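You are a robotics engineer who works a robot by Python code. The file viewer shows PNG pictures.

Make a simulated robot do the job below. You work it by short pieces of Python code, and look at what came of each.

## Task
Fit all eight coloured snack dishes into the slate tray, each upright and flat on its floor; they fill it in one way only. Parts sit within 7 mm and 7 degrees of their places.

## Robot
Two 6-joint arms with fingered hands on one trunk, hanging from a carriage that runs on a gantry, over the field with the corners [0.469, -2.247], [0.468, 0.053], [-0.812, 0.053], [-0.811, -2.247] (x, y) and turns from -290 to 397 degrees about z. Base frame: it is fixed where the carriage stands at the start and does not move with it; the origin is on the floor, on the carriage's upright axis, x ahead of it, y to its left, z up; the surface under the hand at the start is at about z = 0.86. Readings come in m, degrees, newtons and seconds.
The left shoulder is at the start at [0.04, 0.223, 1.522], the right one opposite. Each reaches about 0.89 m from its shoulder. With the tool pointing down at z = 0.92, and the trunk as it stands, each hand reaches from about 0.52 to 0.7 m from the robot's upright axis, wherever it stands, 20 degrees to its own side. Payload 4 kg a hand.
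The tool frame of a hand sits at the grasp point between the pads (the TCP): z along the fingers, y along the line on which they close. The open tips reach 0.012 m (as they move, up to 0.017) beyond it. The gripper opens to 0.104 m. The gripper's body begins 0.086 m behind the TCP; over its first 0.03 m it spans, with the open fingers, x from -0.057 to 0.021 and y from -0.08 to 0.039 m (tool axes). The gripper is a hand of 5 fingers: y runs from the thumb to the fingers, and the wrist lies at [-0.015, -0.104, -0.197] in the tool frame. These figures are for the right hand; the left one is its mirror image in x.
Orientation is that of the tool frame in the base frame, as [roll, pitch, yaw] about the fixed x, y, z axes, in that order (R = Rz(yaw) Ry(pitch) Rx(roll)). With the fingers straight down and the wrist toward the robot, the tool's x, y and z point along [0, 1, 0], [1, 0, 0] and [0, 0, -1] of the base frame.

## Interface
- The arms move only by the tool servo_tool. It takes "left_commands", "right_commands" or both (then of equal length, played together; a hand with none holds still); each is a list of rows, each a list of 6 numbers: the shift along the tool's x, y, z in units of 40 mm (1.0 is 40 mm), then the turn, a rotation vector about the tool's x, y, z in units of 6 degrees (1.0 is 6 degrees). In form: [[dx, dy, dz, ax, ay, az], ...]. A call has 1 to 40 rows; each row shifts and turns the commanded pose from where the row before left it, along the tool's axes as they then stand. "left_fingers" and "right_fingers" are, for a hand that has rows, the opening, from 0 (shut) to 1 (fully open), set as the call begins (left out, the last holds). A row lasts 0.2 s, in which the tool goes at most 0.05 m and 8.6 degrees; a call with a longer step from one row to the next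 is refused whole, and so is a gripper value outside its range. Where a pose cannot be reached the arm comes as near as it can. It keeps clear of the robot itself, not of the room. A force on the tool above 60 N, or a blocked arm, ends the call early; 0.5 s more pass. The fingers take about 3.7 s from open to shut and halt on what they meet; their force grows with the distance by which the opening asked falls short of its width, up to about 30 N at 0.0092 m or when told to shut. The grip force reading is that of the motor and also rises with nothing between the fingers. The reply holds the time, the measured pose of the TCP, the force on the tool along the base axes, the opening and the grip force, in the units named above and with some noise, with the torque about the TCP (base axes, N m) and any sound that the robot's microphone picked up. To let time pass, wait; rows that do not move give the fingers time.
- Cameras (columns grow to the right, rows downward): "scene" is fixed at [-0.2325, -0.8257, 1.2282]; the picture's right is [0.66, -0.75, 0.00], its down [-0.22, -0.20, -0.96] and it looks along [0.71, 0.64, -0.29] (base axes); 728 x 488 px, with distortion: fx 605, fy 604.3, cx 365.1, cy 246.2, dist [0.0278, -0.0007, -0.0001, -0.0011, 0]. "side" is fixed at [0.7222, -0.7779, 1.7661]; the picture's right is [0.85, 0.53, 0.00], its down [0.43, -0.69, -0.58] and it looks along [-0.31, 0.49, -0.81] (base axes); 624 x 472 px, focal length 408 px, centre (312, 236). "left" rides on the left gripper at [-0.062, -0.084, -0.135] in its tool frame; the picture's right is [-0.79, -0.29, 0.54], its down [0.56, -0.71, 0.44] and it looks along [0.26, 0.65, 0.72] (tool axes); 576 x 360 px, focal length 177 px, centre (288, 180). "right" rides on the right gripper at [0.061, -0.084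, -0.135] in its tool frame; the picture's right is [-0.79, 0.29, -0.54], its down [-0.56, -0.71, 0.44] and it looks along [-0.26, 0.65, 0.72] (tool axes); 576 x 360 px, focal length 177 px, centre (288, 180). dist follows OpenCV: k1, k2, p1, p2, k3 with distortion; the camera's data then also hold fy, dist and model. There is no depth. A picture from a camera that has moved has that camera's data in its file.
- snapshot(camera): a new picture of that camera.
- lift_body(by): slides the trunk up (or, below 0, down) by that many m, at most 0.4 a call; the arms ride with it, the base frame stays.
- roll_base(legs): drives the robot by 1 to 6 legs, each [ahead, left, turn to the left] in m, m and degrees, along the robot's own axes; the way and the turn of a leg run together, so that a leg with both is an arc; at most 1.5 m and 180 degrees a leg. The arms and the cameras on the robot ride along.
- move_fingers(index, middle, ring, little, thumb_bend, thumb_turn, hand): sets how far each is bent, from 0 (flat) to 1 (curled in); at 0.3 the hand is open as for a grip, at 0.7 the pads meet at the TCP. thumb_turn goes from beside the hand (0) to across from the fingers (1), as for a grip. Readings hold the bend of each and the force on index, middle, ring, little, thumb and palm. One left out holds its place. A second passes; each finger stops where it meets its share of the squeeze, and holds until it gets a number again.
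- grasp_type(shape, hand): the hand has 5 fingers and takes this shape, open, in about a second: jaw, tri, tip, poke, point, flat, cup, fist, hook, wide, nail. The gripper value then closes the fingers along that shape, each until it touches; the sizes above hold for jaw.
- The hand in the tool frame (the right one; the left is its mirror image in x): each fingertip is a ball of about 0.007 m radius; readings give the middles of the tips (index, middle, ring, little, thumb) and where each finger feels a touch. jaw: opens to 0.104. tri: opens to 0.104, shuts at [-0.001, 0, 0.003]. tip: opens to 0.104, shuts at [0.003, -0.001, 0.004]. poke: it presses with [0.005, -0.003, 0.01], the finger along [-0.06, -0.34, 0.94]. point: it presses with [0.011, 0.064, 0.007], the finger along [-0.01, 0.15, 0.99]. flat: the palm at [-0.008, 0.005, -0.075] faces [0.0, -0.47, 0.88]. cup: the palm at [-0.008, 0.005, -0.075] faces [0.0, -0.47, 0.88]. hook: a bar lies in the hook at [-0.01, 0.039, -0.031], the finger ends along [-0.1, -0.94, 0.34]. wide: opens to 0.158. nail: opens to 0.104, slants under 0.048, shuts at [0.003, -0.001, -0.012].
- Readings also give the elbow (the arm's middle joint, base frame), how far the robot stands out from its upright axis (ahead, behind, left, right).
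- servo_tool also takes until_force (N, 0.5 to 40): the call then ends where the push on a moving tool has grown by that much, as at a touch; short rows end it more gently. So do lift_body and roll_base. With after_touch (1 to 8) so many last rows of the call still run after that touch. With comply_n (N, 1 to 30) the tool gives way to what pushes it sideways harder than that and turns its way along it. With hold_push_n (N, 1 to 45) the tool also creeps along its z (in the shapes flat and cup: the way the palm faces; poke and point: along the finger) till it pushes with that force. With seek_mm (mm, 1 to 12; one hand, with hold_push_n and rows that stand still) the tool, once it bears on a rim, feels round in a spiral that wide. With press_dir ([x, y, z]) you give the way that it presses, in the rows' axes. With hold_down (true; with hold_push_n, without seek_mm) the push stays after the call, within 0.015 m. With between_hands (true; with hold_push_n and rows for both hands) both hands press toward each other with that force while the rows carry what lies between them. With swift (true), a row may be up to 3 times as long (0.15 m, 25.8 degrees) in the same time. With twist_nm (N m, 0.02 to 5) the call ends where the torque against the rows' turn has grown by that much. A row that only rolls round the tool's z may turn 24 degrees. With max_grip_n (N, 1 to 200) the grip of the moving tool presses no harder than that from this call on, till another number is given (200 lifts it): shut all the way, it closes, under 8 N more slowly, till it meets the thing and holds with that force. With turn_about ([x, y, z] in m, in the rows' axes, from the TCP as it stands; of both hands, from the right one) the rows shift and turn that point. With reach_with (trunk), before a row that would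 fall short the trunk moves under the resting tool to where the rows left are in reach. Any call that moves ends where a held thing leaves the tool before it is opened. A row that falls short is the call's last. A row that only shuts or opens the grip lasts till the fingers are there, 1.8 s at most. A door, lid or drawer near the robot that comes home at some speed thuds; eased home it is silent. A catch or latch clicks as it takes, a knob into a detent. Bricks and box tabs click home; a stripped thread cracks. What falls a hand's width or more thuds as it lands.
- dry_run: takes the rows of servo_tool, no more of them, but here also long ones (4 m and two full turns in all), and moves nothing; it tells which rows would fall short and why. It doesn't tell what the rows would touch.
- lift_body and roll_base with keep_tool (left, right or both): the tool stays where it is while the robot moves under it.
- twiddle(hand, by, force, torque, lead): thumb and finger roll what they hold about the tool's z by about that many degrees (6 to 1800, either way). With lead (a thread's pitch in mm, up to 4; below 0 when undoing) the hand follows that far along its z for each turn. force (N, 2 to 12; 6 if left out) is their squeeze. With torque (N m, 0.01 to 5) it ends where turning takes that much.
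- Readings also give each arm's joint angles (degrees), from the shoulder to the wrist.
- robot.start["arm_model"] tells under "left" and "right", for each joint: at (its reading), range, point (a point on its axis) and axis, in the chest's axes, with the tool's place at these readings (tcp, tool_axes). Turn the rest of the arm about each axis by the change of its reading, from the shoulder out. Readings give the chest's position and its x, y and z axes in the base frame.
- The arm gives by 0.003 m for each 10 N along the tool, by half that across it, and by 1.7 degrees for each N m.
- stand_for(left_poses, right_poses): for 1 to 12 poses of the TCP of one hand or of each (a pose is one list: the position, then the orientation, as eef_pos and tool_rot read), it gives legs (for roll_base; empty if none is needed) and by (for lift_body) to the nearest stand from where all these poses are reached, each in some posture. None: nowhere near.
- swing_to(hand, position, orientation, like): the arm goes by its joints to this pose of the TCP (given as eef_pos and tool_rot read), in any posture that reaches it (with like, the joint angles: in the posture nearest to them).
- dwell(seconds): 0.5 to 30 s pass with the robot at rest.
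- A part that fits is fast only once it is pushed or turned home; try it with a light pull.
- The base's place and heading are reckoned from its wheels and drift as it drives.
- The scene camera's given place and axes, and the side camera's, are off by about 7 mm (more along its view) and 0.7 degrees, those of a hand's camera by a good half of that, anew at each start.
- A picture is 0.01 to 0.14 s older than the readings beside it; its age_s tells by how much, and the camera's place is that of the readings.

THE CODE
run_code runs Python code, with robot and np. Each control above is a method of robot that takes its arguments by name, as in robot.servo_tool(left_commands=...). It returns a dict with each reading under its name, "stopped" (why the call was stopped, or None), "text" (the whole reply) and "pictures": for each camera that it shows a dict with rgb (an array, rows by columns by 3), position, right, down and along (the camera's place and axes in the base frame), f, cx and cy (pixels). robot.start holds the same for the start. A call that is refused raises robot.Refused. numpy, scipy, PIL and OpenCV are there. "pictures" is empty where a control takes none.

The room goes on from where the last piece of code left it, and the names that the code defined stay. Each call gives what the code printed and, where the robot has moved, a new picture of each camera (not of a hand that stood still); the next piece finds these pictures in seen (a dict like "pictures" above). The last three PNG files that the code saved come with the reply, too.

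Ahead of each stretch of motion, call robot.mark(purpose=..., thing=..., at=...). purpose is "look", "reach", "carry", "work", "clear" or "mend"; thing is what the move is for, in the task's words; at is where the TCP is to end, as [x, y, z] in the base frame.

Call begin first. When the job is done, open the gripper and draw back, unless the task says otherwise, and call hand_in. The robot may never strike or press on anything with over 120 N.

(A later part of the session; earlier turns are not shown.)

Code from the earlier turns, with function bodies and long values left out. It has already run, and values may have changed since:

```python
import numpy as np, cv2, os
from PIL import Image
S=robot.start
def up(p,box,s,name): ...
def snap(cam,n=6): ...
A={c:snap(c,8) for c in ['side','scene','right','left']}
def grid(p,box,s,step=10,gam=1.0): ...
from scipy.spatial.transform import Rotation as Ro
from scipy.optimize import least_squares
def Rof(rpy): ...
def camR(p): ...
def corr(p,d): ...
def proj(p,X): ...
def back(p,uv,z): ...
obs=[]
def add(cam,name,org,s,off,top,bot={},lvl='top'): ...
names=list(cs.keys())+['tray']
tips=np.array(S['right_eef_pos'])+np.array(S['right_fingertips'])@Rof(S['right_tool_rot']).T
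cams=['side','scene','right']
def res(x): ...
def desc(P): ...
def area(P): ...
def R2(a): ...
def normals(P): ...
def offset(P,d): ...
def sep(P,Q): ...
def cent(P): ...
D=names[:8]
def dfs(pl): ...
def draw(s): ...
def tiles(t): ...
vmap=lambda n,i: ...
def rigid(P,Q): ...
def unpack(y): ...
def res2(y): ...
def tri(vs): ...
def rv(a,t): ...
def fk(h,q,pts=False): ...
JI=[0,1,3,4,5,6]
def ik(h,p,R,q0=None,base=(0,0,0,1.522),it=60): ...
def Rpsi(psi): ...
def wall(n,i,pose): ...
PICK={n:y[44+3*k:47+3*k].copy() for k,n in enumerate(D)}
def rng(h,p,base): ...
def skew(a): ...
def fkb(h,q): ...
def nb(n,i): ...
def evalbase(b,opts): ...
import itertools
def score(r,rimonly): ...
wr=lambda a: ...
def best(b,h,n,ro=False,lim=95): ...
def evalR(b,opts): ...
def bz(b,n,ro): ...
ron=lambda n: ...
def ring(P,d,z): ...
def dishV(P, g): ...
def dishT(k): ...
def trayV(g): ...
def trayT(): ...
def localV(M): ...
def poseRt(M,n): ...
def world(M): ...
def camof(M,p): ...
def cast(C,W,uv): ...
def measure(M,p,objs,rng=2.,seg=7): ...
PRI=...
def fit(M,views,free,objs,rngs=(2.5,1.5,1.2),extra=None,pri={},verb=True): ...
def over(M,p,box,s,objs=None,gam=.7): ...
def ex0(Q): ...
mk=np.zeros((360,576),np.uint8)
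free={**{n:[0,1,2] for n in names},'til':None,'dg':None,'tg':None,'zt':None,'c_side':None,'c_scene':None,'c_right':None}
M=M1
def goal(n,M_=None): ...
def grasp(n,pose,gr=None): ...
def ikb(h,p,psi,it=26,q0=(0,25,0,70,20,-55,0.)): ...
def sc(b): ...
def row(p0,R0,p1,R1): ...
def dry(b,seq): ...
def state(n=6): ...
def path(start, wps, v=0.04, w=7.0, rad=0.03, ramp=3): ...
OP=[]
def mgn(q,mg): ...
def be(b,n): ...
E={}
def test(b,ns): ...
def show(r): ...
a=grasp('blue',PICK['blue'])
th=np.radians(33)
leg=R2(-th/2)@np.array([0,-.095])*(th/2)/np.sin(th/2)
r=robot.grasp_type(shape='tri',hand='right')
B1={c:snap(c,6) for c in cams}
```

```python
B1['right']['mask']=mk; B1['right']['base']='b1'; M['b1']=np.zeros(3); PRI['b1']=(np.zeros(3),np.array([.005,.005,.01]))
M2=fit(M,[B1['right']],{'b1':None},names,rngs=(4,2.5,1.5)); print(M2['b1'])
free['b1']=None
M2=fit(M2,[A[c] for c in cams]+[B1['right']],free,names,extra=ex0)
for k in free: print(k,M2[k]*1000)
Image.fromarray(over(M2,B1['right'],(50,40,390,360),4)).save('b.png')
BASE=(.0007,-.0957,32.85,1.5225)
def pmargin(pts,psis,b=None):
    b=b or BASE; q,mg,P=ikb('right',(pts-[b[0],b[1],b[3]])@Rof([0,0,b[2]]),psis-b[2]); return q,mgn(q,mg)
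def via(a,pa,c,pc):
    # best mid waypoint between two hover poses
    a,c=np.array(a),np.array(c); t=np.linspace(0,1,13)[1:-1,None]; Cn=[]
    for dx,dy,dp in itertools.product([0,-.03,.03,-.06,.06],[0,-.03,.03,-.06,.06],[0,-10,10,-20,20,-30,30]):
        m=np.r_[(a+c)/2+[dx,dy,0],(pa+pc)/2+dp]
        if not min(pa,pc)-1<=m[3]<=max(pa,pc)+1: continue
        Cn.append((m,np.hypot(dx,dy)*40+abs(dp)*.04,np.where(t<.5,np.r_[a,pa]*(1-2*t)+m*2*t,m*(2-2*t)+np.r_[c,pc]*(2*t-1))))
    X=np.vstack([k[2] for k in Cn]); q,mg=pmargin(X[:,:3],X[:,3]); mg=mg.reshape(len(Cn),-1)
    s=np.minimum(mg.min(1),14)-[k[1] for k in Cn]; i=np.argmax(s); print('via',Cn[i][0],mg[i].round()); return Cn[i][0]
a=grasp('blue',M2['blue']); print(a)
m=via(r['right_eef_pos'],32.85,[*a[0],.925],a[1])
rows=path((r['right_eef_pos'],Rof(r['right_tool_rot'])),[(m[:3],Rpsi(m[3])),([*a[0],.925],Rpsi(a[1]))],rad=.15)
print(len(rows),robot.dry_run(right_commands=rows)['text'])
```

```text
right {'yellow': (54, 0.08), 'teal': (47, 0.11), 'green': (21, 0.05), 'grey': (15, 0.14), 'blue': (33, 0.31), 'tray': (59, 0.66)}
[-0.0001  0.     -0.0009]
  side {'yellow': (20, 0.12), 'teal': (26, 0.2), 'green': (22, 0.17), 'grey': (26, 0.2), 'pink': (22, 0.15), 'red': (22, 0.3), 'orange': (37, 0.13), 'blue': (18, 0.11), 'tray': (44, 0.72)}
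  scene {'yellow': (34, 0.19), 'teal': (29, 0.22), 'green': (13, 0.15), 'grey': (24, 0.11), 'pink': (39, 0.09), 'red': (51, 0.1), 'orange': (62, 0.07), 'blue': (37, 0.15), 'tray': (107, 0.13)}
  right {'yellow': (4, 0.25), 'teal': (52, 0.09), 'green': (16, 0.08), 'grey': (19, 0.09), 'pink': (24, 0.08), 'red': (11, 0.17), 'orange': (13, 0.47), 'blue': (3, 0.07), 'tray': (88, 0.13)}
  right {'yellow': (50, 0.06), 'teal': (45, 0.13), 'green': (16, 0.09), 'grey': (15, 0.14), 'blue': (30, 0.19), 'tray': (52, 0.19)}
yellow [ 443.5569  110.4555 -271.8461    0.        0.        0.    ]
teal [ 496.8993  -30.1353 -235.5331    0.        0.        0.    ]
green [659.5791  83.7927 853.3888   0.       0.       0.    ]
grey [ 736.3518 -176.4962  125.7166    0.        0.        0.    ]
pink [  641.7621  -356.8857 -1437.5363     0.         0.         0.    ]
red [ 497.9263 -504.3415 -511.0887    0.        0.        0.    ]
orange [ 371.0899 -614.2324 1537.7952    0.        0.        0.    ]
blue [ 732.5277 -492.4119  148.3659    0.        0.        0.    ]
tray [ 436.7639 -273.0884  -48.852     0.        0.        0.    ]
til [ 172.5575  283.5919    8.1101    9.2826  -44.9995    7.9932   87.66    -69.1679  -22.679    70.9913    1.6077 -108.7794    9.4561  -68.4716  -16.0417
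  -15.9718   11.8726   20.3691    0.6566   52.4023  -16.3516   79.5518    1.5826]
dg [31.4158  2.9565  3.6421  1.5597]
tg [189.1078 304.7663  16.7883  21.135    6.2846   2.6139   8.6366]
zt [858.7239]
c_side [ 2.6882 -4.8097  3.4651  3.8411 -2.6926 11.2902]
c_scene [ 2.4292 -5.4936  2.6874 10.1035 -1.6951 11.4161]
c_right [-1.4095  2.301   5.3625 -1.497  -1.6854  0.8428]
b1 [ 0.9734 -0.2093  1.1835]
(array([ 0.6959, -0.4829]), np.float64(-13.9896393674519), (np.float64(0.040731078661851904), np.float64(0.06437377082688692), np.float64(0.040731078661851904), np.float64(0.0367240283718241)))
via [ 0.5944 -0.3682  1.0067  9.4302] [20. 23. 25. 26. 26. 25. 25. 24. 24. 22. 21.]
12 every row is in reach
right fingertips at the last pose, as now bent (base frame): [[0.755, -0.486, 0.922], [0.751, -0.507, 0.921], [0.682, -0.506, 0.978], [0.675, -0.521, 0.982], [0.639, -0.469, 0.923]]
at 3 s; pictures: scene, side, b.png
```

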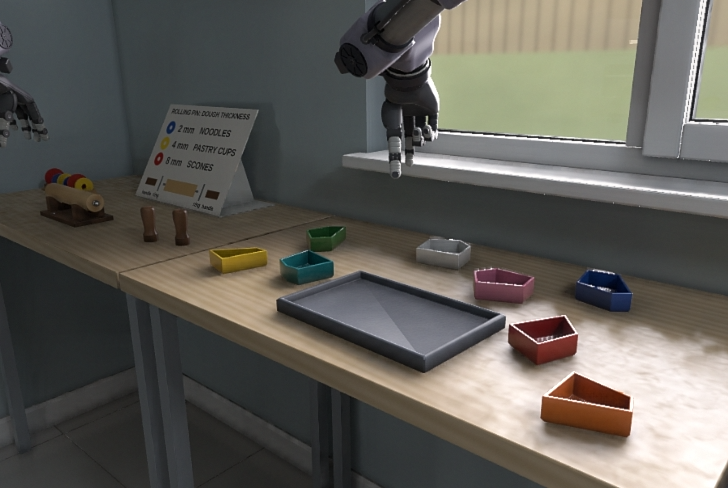

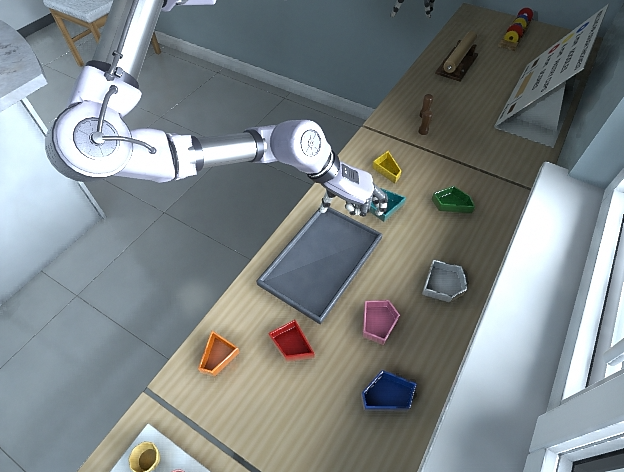

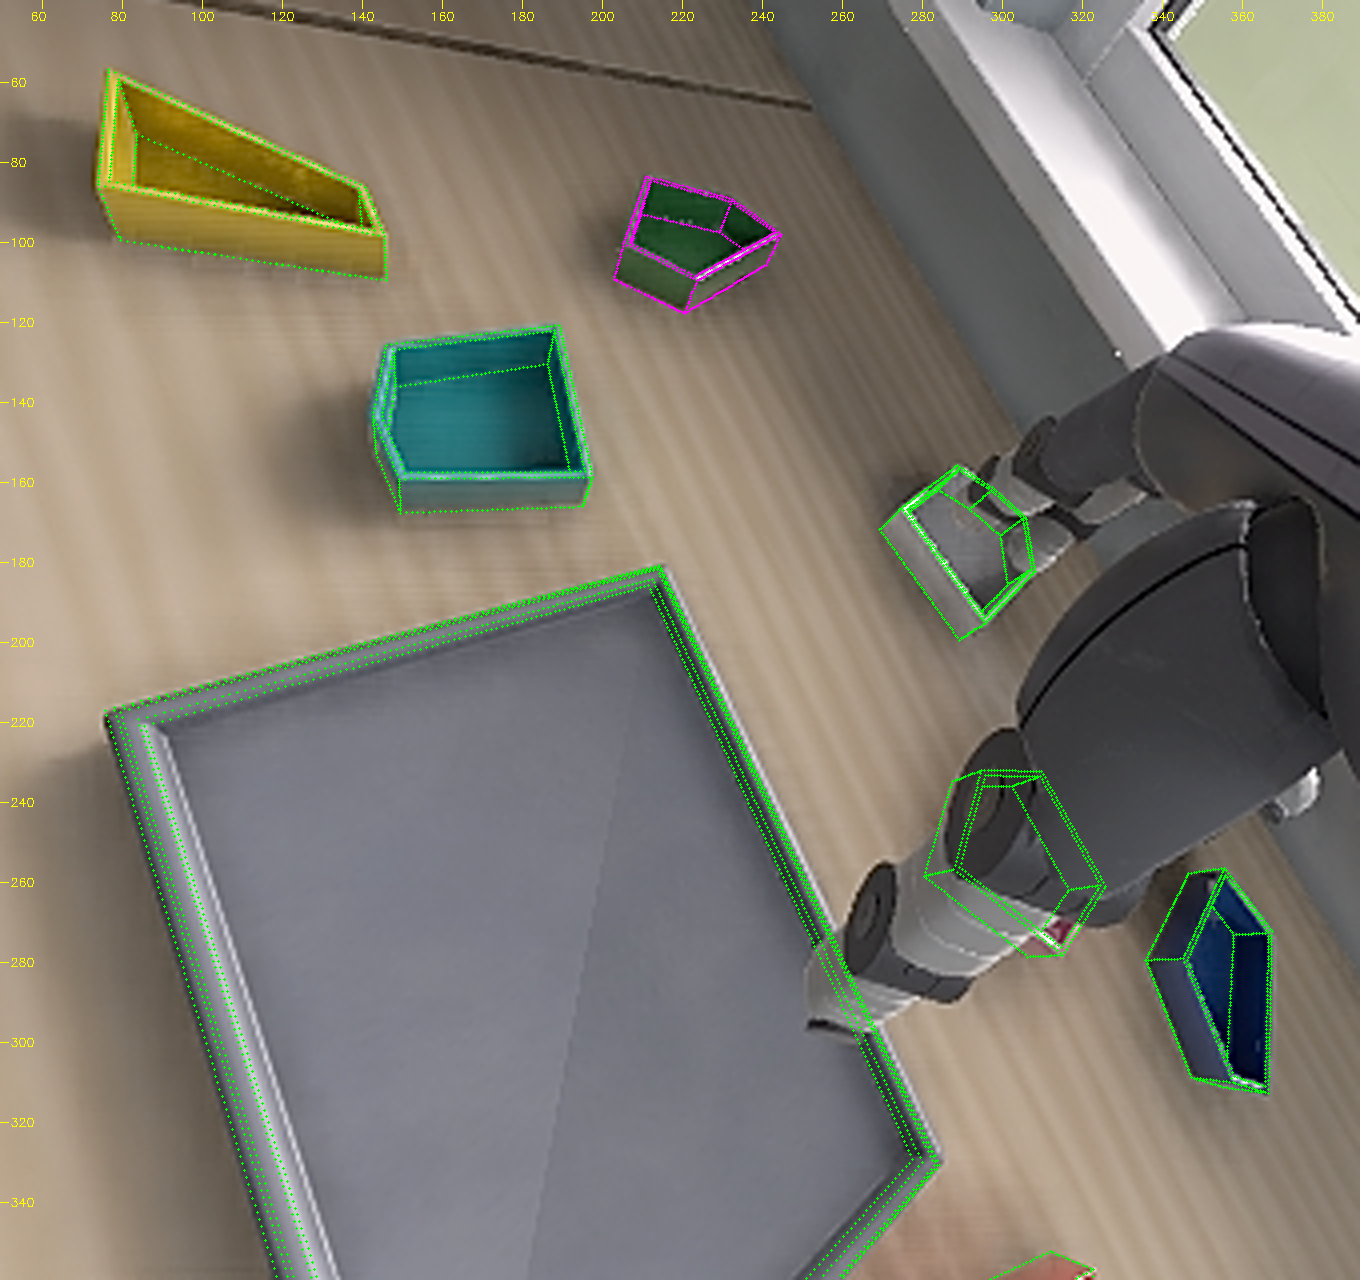

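```python
M=M2
for n in D: PICK[n]=M[n][:3].copy()
CMD=[np.array([*a[0],.925]),Rpsi(a[1])]
r=robot.servo_tool(right_commands=rows,right_fingers=.24); show(r); print(CMD[0],a[1]+90)
def look(r,base='b1',n=5):
    V={c:snap(c,n) for c in cams}; V['right']['base']=base; V['r']=r; return V
H1=look(r)
Image.fromarray(over(M,H1['right'],(0,60,400,360),4)).save('b.png')
Image.fromarray(grid(H1['scene'],(520,190,660,320),8,gam=.7)).save('a.png')
```

```text
stopped None; time_s 6.0; right_eef_pos [0.696, -0.4838, 0.924]; right_tool_rot [179.9, 0.0, 76.2]; right_wrist_force [-0.3, -0.5, -0.3]; right_ft_torque [0.01, -0.02, -0.02]; right_opening 0.0267; right_gripper_force 0.0; right_finger forces [0.0, 0.0, 0.1, 0.0, 0.1, 0.0]; right_fingertips [[0.007, 0.0203, 0.0036], [-0.0105, 0.0201, 0.0032], [-0.0258, -0.0075, -0.0559], [-0.0418, -0.0096, -0.062], [-0.0002, -0.0193, 0.003]]; right_joint angles [2.3, 39.6, 0.0, 50.8, 21.6, -29.8, 37.2]; robot x, y, heading [-0.005, -0.096, 32.8]; chest position [0.0006, -0.0959, 1.5225]; 
{"right joints allow a turn about the tool's z of": [60.0, -10.0]}
[ 0.6959 -0.4829  0.925 ] 76.0103606325481
at 6 s; pictures: scene, right, side, b.png, a.png
```

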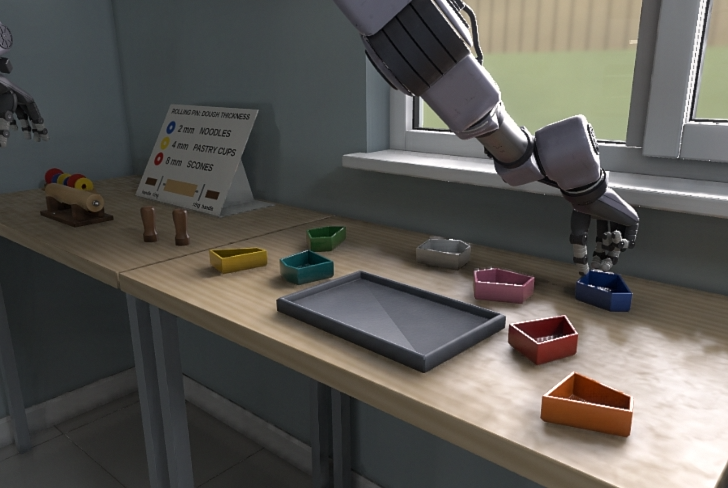

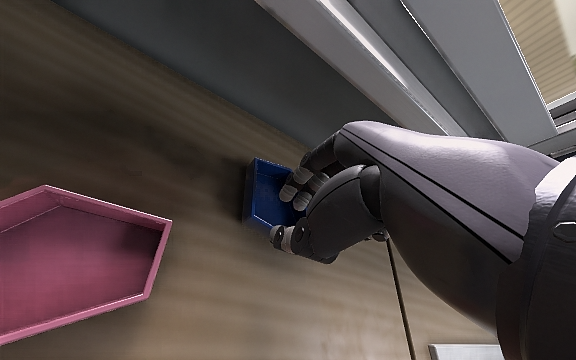

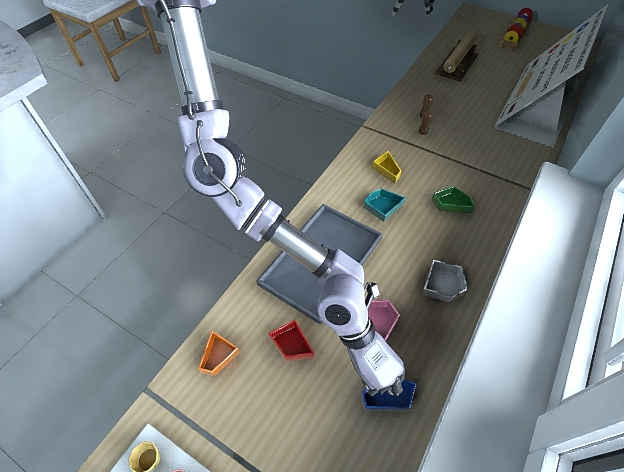

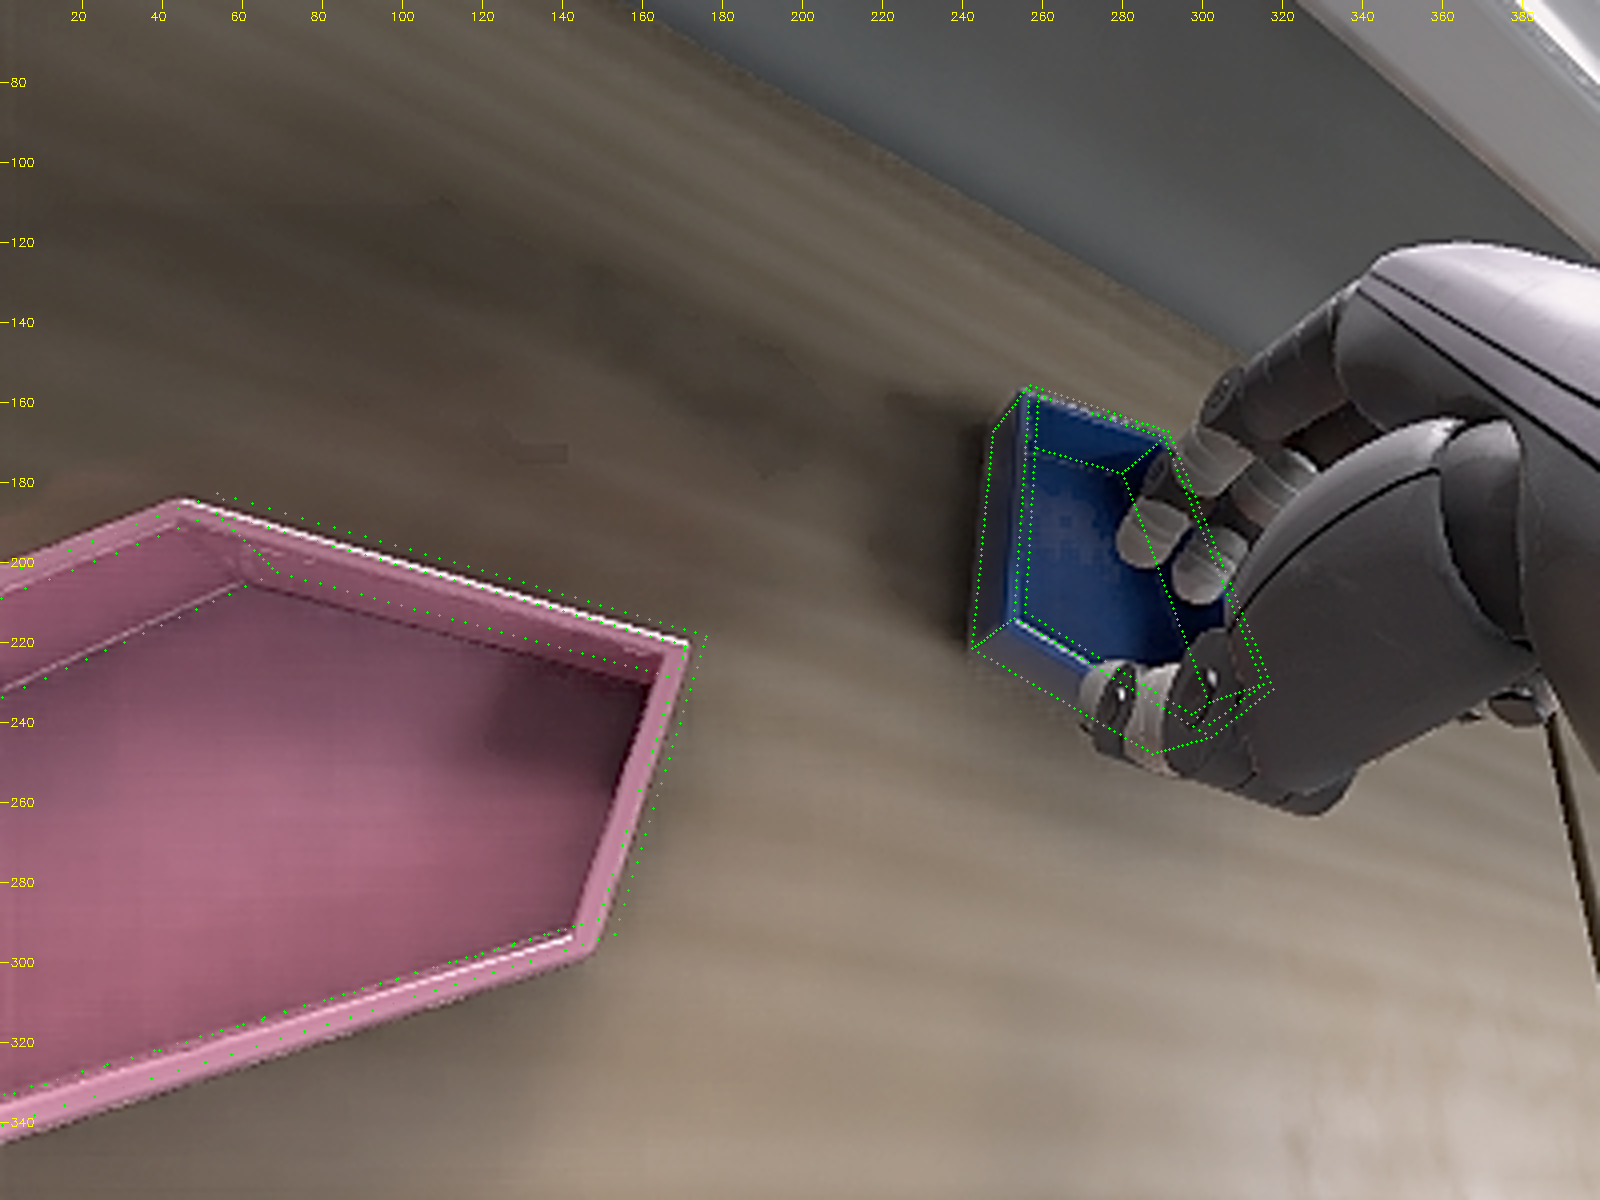

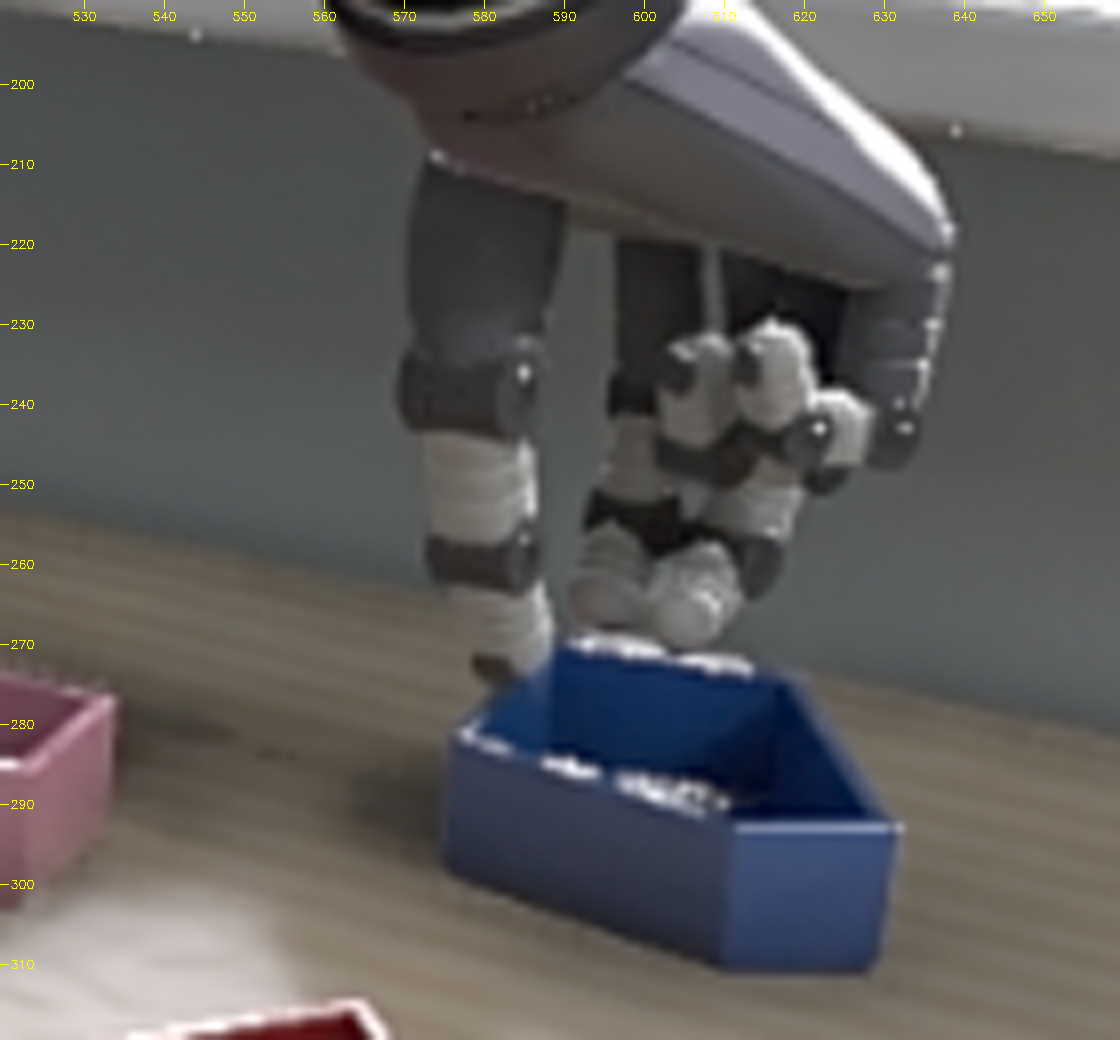

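```python
def poseof(r): return np.array(r['right_eef_pos']),Rof(r['right_tool_rot'])
def masks(V):
    r=V['r']; p,R=poseof(r); tp=np.array(r['right_fingertips']); T=lambda v:p+R@np.array(v)
    wv=T([-.015,-.104,-.197])
    caps=[(np.array(r['right_elbow']),wv,.075),(wv,T([-.015,-.05,-.13]),.055),(T([-.015,-.05,-.13]),T([-.02,.01,-.085]),.048),(T([.061,-.084,-.135]),T([.05,-.11,-.17]),.03),
      (T([0,-.045,-.1]),T(tp[4]+[0,-.018,-.04]),.02),(T(tp[4]+[0,-.018,-.04]),T(tp[4]),.012),(T([-.035,.01,-.07]),T([-.035,.01,-.045]),.028)]
    for i in(0,1): caps+=[(T(tp[i]),T(tp[i]+[0,.026,-.035]),.011),(T(tp[i]+[0,.026,-.035]),T([tp[i][0],.025,-.085]),.014)]
    for c in('side','scene'):
        C=camof(M,V[c]); m=np.zeros(V[c]['rgb'].shape[:2],np.uint8)
        for a_,b_,rr in caps:
            for t in np.linspace(0,1,14):
                X=a_+t*(b_-a_); z=(X-C['position'])@C['along']
                if z>.05: u=proj(C,X)[0]; cv2.circle(m,(int(u[0]),int(u[1])),int(rr*C['f']/z+3),1,-1)
        V[c]['mask']=m
    m=np.zeros((360,576),np.uint8); C=corr(V['right'],M['c_right'])
    cv2.fillPoly(m,[np.array([(282,178),(296,150),(340,116),(576,125),(576,360),(495,360),(385,250),(332,270),(285,255),(285,220),(300,210)])],1)
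    for i,rr in((0,12),(1,12),(4,15)):
        u=proj(C,T(tp[i]))[0].astype(int); cv2.line(m,(int(u[0]),int(u[1])),(305,165) if i<4 else (310,240),1,2*rr)
    V['right']['mask']=m
def look(r,base='b1',n=5):
    V={c:snap(c,n) for c in cams}; V['right']['base']=base; V['r']=r; masks(V); return V
masks(H1)
def tipw(r): p,R=poseof(r); return p+np.array(r['right_fingertips'])@R.T
anch2=[(H1['right'],tipw(H1['r'])[0],(285.8,195)),(H1['right'],tipw(H1['r'])[1],(299.8,203.8)),(A['right'],tips[0],(292.5,167)),(A['right'],tips[1],(307.3,177))]
for p,X,uv in anch2: print(proj(corr(p,M['c_right']),X)[0]-uv)
def ex1(Q): return np.r_[ex0(Q),np.concatenate([(proj(corr(p,Q['c_right']),X)[0]-uv)/.7 for p,X,uv in anch2])]
OWN=(np.zeros(6),np.r_[[.0003]*3,[.0012]*3])
def addown(p,k): p['own']=k; M[k]=np.zeros(6); PRI[k]=OWN
addown(A['right'],'oA'); addown(B1['right'],'oB'); addown(H1['right'],'oH1')
M2=fit(M,[H1['right']],{'c_right':None},['pink','blue'],rngs=(6,4,2))
fr={k:v for k,v in free.items() if k not in('tray','tg')}; fr.update(oA=None,oB=None,oH1=None)
VW=[A[c] for c in cams]+[B1['right'],H1['right']]
M2=fit(M2,VW,fr,D,extra=ex1,rngs=(3,2,1.5,1.2))
for k in fr: print(k,M2[k]*1000,fit.sd[k]*1000)
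print(ex1(M2)); print(grasp('blue',M2['blue']))
Image.fromarray(over(M2,H1['right'],(0,60,400,360),4)).save('b.png')
```

```text
[ 2.7927 -0.5696]
[ 2.3683 -0.2518]
[ 2.2675 -0.2037]
[1.1148 0.338 ]
  right {'pink': (125, 0.49), 'blue': (28, 0.24)}
  side {'yellow': (21, 0.08), 'teal': (24, 0.12), 'green': (24, 0.14), 'grey': (26, 0.16), 'pink': (20, 0.08), 'red': (22, 0.26), 'orange': (37, 0.08), 'blue': (19, 0.08)}
  scene {'yellow': (34, 0.17), 'teal': (29, 0.22), 'green': (14, 0.17), 'grey': (23, 0.14), 'pink': (39, 0.17), 'red': (50, 0.09), 'orange': (67, 0.07), 'blue': (36, 0.15)}
  right {'yellow': (5, 0.34), 'teal': (53, 0.07), 'green': (17, 0.08), 'grey': (20, 0.08), 'pink': (25, 0.06), 'red': (11, 0.2), 'orange': (12, 0.22), 'blue': (3, 0.15)}
  right {'yellow': (51, 0.05), 'teal': (46, 0.11), 'green': (16, 0.11), 'grey': (15, 0.1), 'blue': (29, 0.19)}
  right {'pink': (86, 0.16), 'blue': (16, 0.09)}
yellow [ 444.1945  105.4934 -273.7567    0.        0.        0.    ] [1.9994 2.6384 7.7083]
teal [ 497.318   -34.1584 -237.7059    0.        0.        0.    ] [1.2994 2.6623 6.6363]
green [658.7111  78.1441 850.6386   0.       0.       0.    ] [ 1.8519  2.0686 13.2329]
grey [ 733.6905 -180.2559  122.3969    0.        0.        0.    ] [ 1.7385  1.3793 13.826 ]
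pink [  639.3509  -358.5336 -1439.5065     0.         0.         0.    ] [1.226  1.2082 5.6063]
red [ 496.6565 -503.9794 -510.4945    0.        0.        0.    ] [0.9776 2.3541 8.6728]
orange [ 371.142  -612.4733 1539.4764    0.        0.        0.    ] [1.1802 1.0619 6.188 ]
blue [ 729.342  -493.1648  150.3661    0.        0.        0.    ] [1.4602 2.4902 8.0226]
til [ 171.7138  283.0624    8.1093    9.8128  -45.1032    8.2529   87.7049  -68.898   -22.4422   71.095     1.4513 -108.4443    9.3907  -68.238   -15.314
  -15.4475   11.3305   20.5961    0.645    52.9565  -16.2731   79.6005    1.6765] [2.8717 5.7607 0.545  0.6449 1.2385 0.6236 1.925  1.3099 0.8527 1.3804 0.5887 1.864  0.5624 1.5954 0.7424 0.8267 0.5701 0.6088 0.3821 1.2939 0.6141 1.7282
 0.7131]
dg [31.1872  3.0975  3.6767  1.6155] [0.3206 0.0626 0.6819 0.4245]
zt [860.8927] [0.8201]
c_side [ 0.2845 -5.1576 10.1539  2.9797 -0.6269 13.2882] [2.567  1.9855 2.2707 1.944  2.7305 2.2931]
c_scene [ 1.6058 -6.5276  8.8983 10.0113  0.8715 12.1065] [1.838  0.7773 1.7929 0.8447 2.4221 0.9626]
c_right [ 0.7171  1.6776  7.0985 -4.4307 -2.5895  2.3319] [0.4889 0.4701 0.7462 1.6937 1.8564 1.872 ]
b1 [-0.3193 -1.6029  1.0034] [0.9038 0.8658 2.1003]
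oA [-0.1284  0.0542 -0.0953 -0.0248 -0.6774  0.0867] [0.2813 0.2896 0.2851 1.0412 1.0626 1.0907]
oB [-0.1634  0.0786  0.0348 -0.6293 -0.5093  0.0334] [0.2867 0.2883 0.2853 1.0253 1.0765 1.0743]
oH1 [ 0.0092 -0.0611  0.1019  0.2116  0.1662  0.0898] [0.2857 0.2899 0.2944 1.1606 1.1679 1.1647]
[-0.3299 -0.3661 -0.6109  0.5381 -0.0408  0.4789 -0.4341  0.1208 -0.4316  0.9977  0.3111 -0.1236 -0.2103 -0.0012  1.2033 -0.4541  0.8657  0.0645  0.7993
 -0.409  -0.5709  0.4464]
(array([ 0.6922, -0.4856]), np.float64(-13.768139720900194), (np.float64(0.04021229994929265), np.float64(0.06366585396126144), np.float64(0.04021229994929265), np.float64(0.03683678257719368)))
at 6 s; pictures: b.png
```

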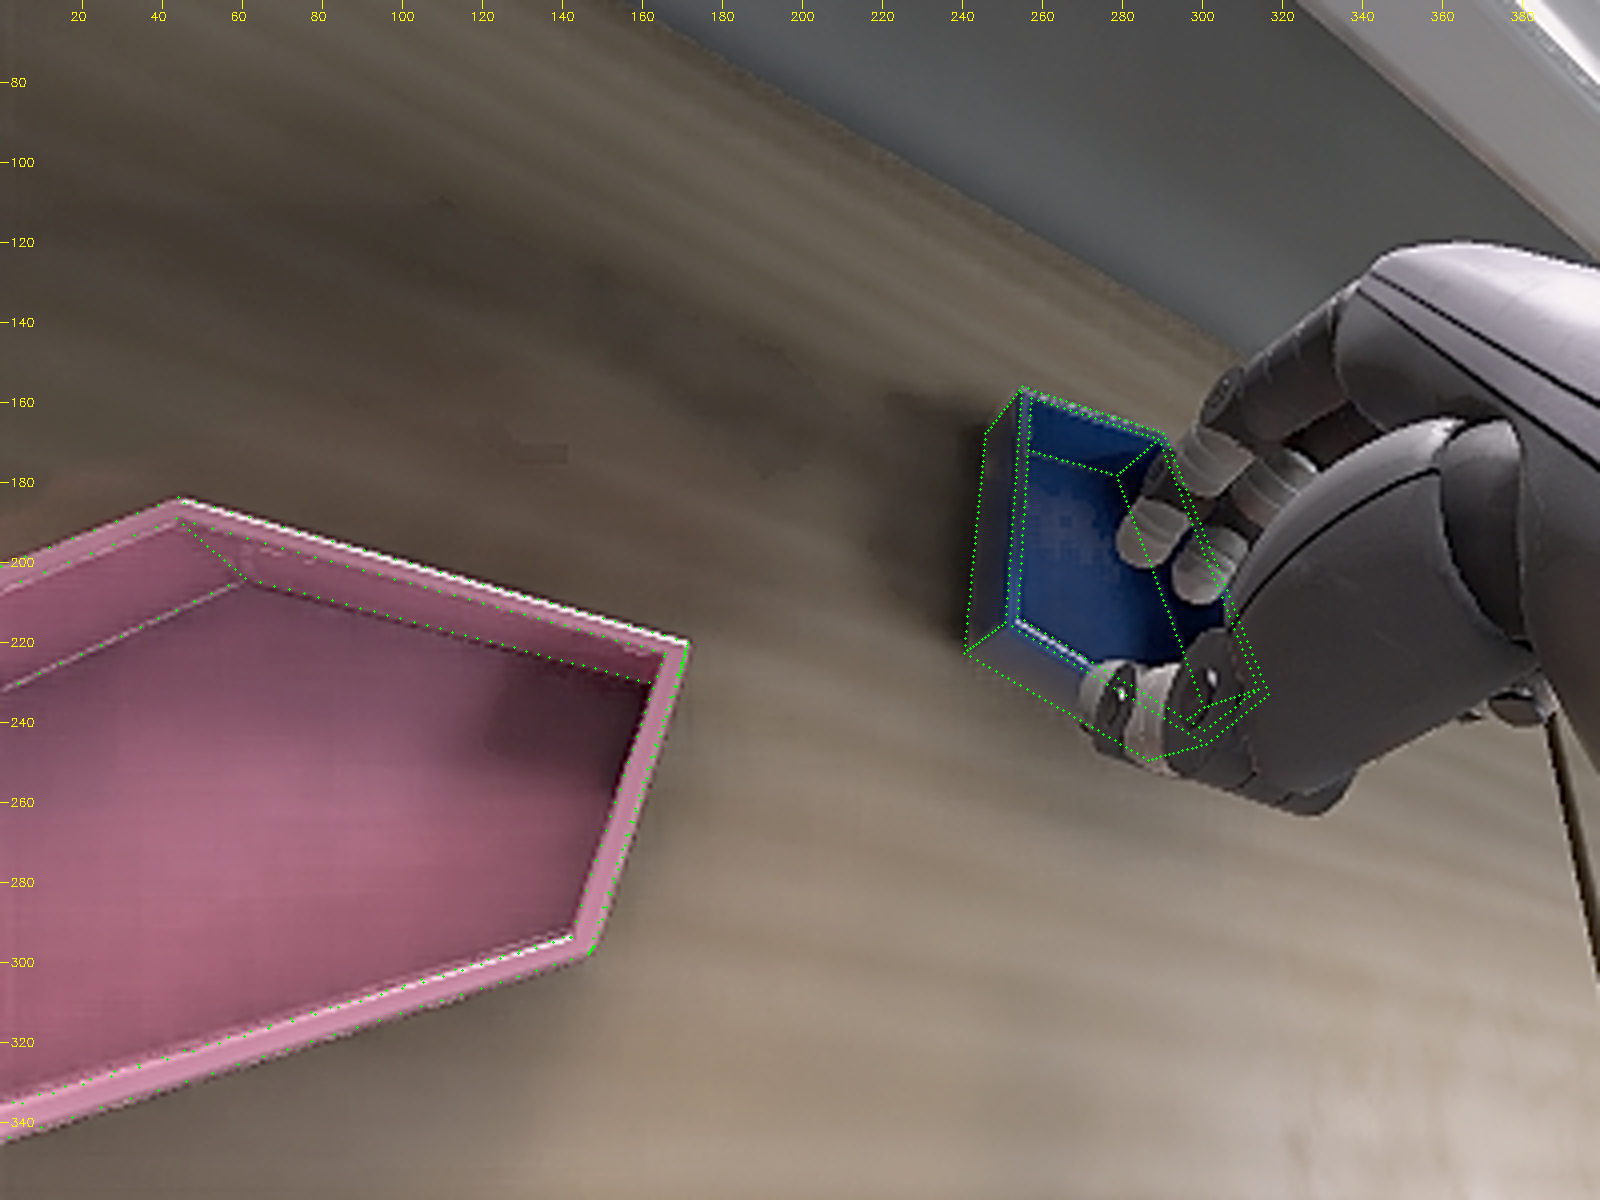

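```python
M=M2; BK='b1'
def w2r(p,R):
    b=M[BK]; Rb=Ro.from_rotvec([0,0,b[2]]).as_matrix(); o=np.array([.44,-.27,0])
    return Rb.T@(np.array(p)-[b[0],b[1],0]-o)+o,Rb.T@R
def r2w(p,R):
    b=M[BK]; Rb=Ro.from_rotvec([0,0,b[2]]).as_matrix(); o=np.array([.44,-.27,0])
    return Rb@(np.array(p)-o)+o+[b[0],b[1],0],Rb@R
def go(wps,f=None,v=.04,rad=.03,ramp=3,tail=0,**kw):
    global r
    rows=path(poseof(r),[w2r(*w) for w in wps],v=v,rad=rad,ramp=ramp)+[[0]*6]*tail
    if f is not None: kw['right_fingers']=f
    r=robot.servo_tool(right_commands=rows,**kw); p,R=r2w(*poseof(r))
    print('rows',len(rows),'stop',r['stopped'],'err mm',((p-wps[-1][0])*1000).round(1),'deg',np.degrees(Ro.from_matrix(R@wps[-1][1].T).as_rotvec()).round(2),'F',r['right_wrist_force'])
    return r
a=grasp('blue',M['blue']); zg=M['zt'][0]+M['dg'][0]-.004
go([(np.r_[a[0],zg+.02],Rpsi(a[1])),(np.r_[a[0],zg],Rpsi(a[1]))],f=.17,v=.02)
G0=look(r)
r=robot.servo_tool(right_commands=[[0]*6],right_fingers=0,max_grip_n=20); show(r)
G1=look(r)
Image.fromarray(np.hstack([over(M,V['right'],(220,110,360,260),6) for V in(G0,G1)])).save('b.png')
Image.fromarray(np.hstack([over(M,V['scene'],(550,230,650,320),8) for V in(G0,G1)])).save('a.png')
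```

```text
rows 5 stop None err mm [-0.1  2.2  0.3] deg [-0.1   0.02  0.08] F [-0.2, 0.7, 0.7]
stopped None; time_s 9.0; right_eef_pos [0.6924, -0.4822, 0.8882]; right_tool_rot [180.0, 0.1, 75.8]; right_wrist_force [-0.4, 0.6, 0.1]; right_ft_torque [0.01, -0.01, -0.02]; right_opening 0.0; right_gripper_force 20.5; right_finger forces [9.5, 8.2, 0.0, 0.0, 17.7, 0.0]; right_fingertips [[0.0058, 0.0054, 0.0039], [-0.0099, 0.006, 0.0032], [-0.0258, -0.0073, -0.06], [-0.0421, -0.01, -0.0665], [0.0001, -0.0082, 0.0026]]; right_joint angles [10.6, 35.6, 0.0, 35.7, 22.1, -22.2, 29.8]; robot x, y, heading [-0.005, -0.096, 32.8]; chest position [0.0007, -0.0958, 1.5225]; 
{'left_mean force': [0.11, 0.14, -0.12], 'right_mean force': [0.03, 0.0, 0.06], 'right_touch': [[0.0057, 0.0011, 0.0048], [-0.0099, 0.0014, 0.0033], None, None, [0.0005, -0.0031, 0.0028]], "right joints allow a turn about the tool's z of": [40.0, 0.0]}
at 9 s; pictures: scene, right, side, b.png, a.png
```

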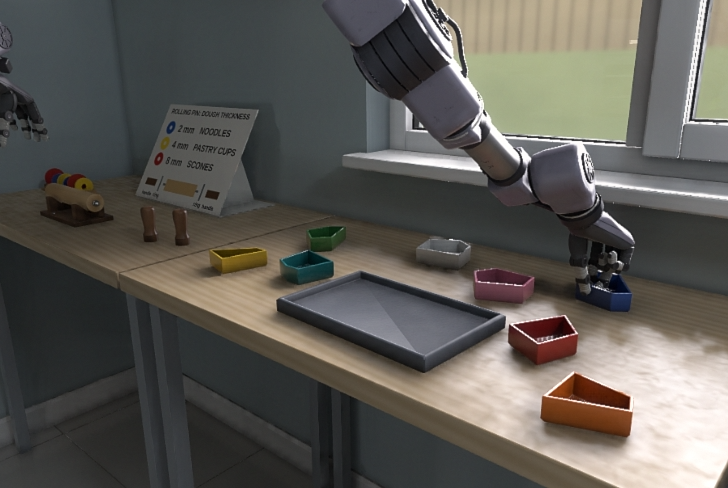

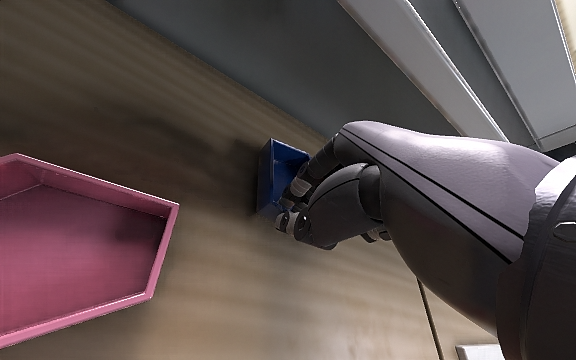

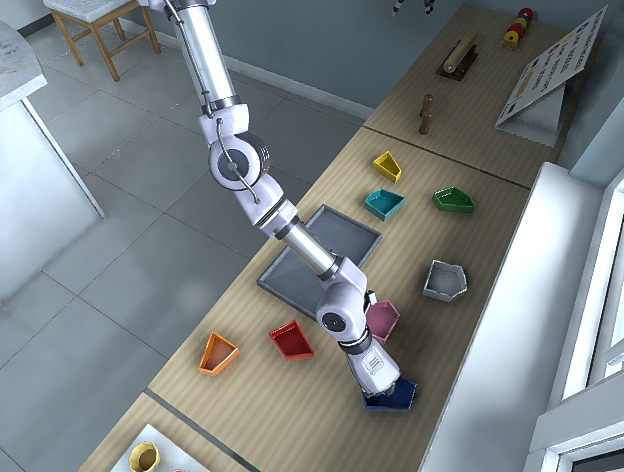

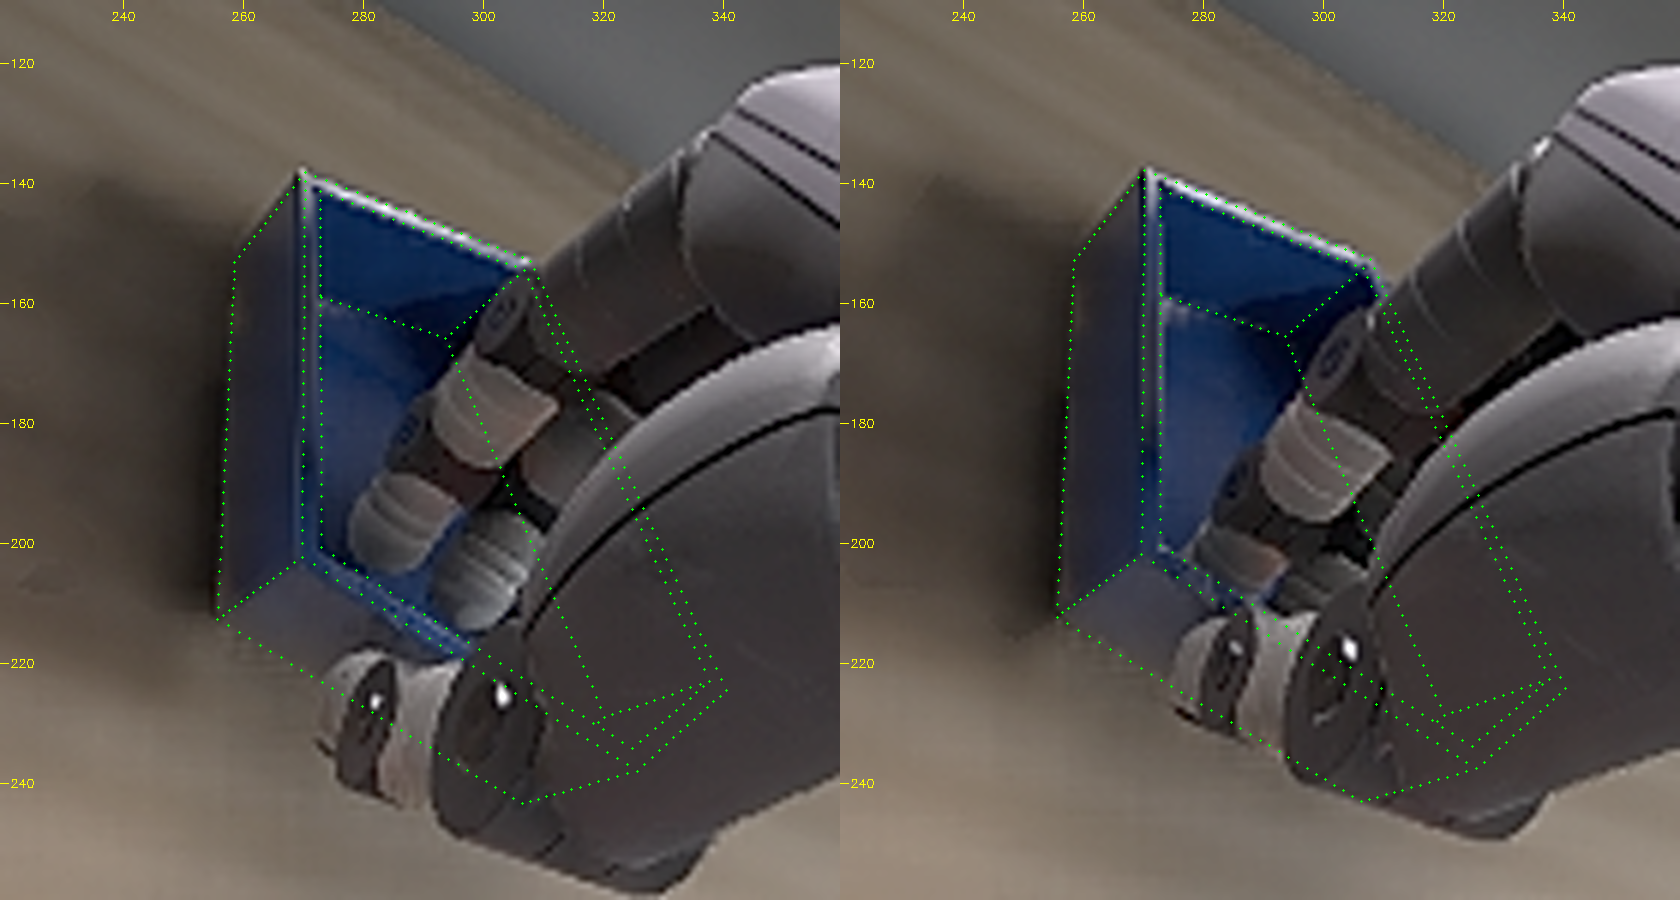

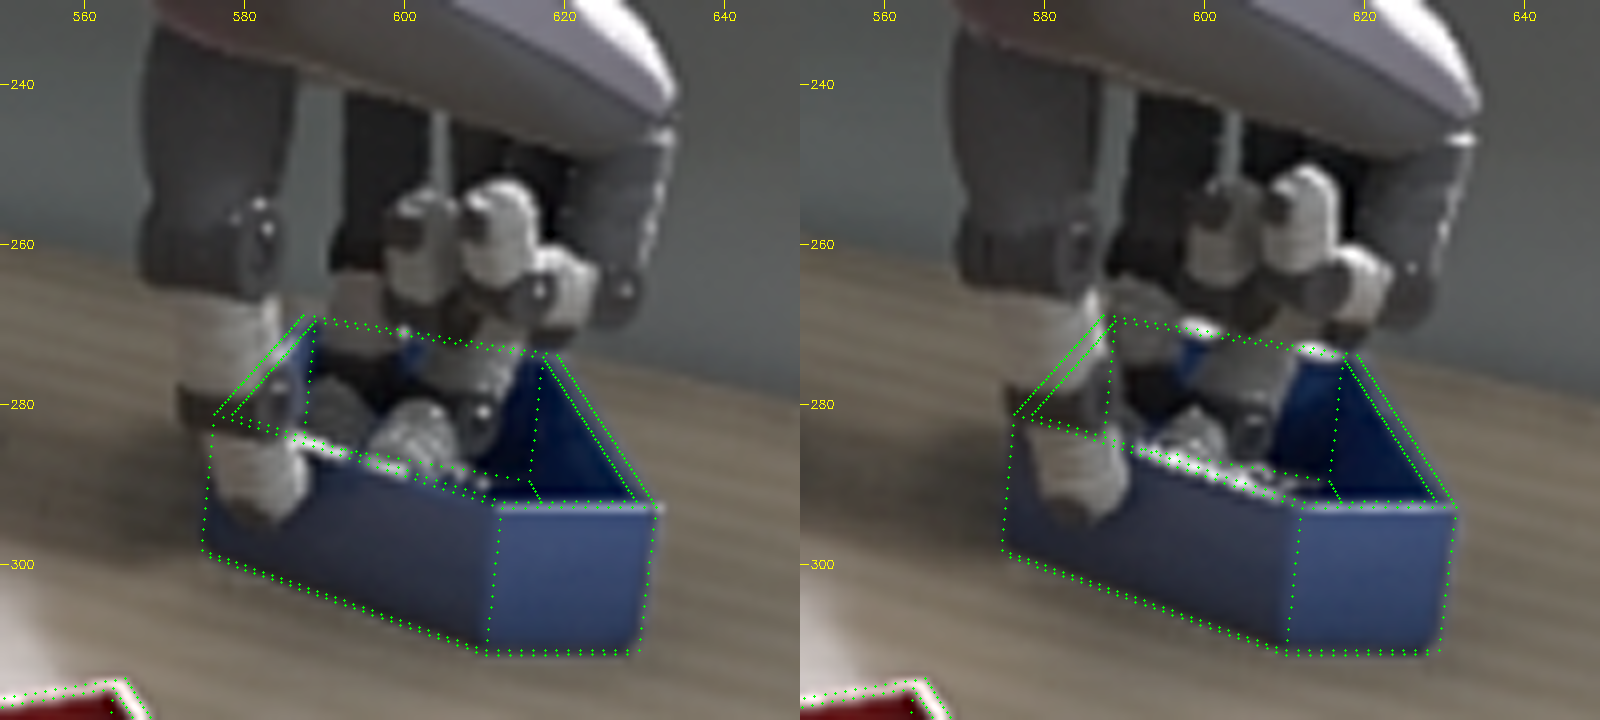

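```python
def rt(v):
    P=np.array([[-1,1],[1,1],[1,-1],[-1,-1]])*v[3:5]/2@R2(v[2]).T+v[:2]
    return np.concatenate([proj(camof(M,A[c]),[*P[i],M['zt'][0]+(0 if l=='bot' else v[5])])[0]-uv for c,n,i,l,uv in obs if n=='tray'])
s=least_squares(rt,[.437,-.274,-.048,.19,.303,.0175],x_scale=.001); print(s.x,s.fun.std())
M['tray'][:3]=s.x[:3]; M['tg']=np.array([s.x[3],s.x[4],s.x[5],.020,.008,.0025,.006])
CMD=list(w2r(np.r_[a[0],zg],Rpsi(a[1])))
def go(wps,f=None,v=.04,rad=.03,ramp=3,tail=0,chk=False,**kw):
    global r,CMD
    w=[w2r(*w) for w in wps]; rows=path(CMD,w,v=v,rad=rad,ramp=ramp)+[[0]*6]*tail
    if chk:
        t=robot.dry_run(right_commands=rows)['text']; assert t.startswith('every row'),t
    if f is not None: kw['right_fingers']=f
    r=robot.servo_tool(right_commands=rows,**kw); p,R=r2w(*poseof(r)); CMD=list(w[-1]) if not r['stopped'] else list(poseof(r))
    print('rows',len(rows),'stop',r['stopped'],'err mm',((p-wps[-1][0])*1000).round(1),'deg',np.degrees(Ro.from_matrix(R@wps[-1][1].T).as_rotvec()).round(2),'F',r['right_wrist_force'])
    return r
c=grasp('blue',goal('blue'))
robot.mark(purpose='carry',thing='blue snack dish',at=[*map(float,c[0]),float(zg+.006)])
go([(np.r_[a[0],zg+.055],Rpsi(a[1])),(np.r_[c[0],zg+.055],Rpsi(c[1])),(np.r_[c[0],zg+.032],Rpsi(c[1]))],v=.035,rad=.025,chk=True); show(r)
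H2=look(r)
Q=dict(M); Q['blue']=np.r_[goal('blue'),.032,0,0]
Image.fromarray(over(Q,H2['right'],(160,80,440,360),5)).save('b.png')
Image.fromarray(over(Q,H2['scene'],(270,200,450,330),8)).save('a.png')
```

```text
[ 0.4377 -0.2754 -0.049   0.1888  0.2991  0.0189] 0.30544072623592533
rows 17 stop None err mm [1.8 0.5 2.5] deg [ 0.13  0.05 -0.19] F [0.0, -0.4, -2.0]
stopped None; time_s 12.9; right_eef_pos [0.4486, -0.1565, 0.9226]; right_tool_rot [-179.9, -0.1, 64.1]; right_wrist_force [0.0, -0.4, -2.0]; right_ft_torque [0.02, 0.05, -0.06]; right_opening 0.0; right_gripper_force 19.9; right_finger forces [11.1, 7.9, 0.0, 0.0, 18.5, 0.1]; right_fingertips [[0.0055, 0.0074, 0.0046], [-0.0106, 0.006, 0.0049], [-0.0274, -0.0047, -0.0658], [-0.043, -0.0067, -0.0707], [-0.0001, -0.0067, 0.0025]]; right_joint angles [-15.7, -9.4, 0.0, 91.8, -45.3, -60.3, 72.4]; robot x, y, heading [-0.005, -0.096, 32.8]; chest position [0.0007, -0.0958, 1.5225]; 
{'right_touch': [[0.0061, 0.0032, 0.0033], [-0.0106, 0.0024, 0.002], None, None, [0.0002, -0.0018, 0.0038]], "right joints allow a turn about the tool's z of": [100.0, -190.0]}
at 13 s; pictures: scene, right, side, b.png, a.png
```

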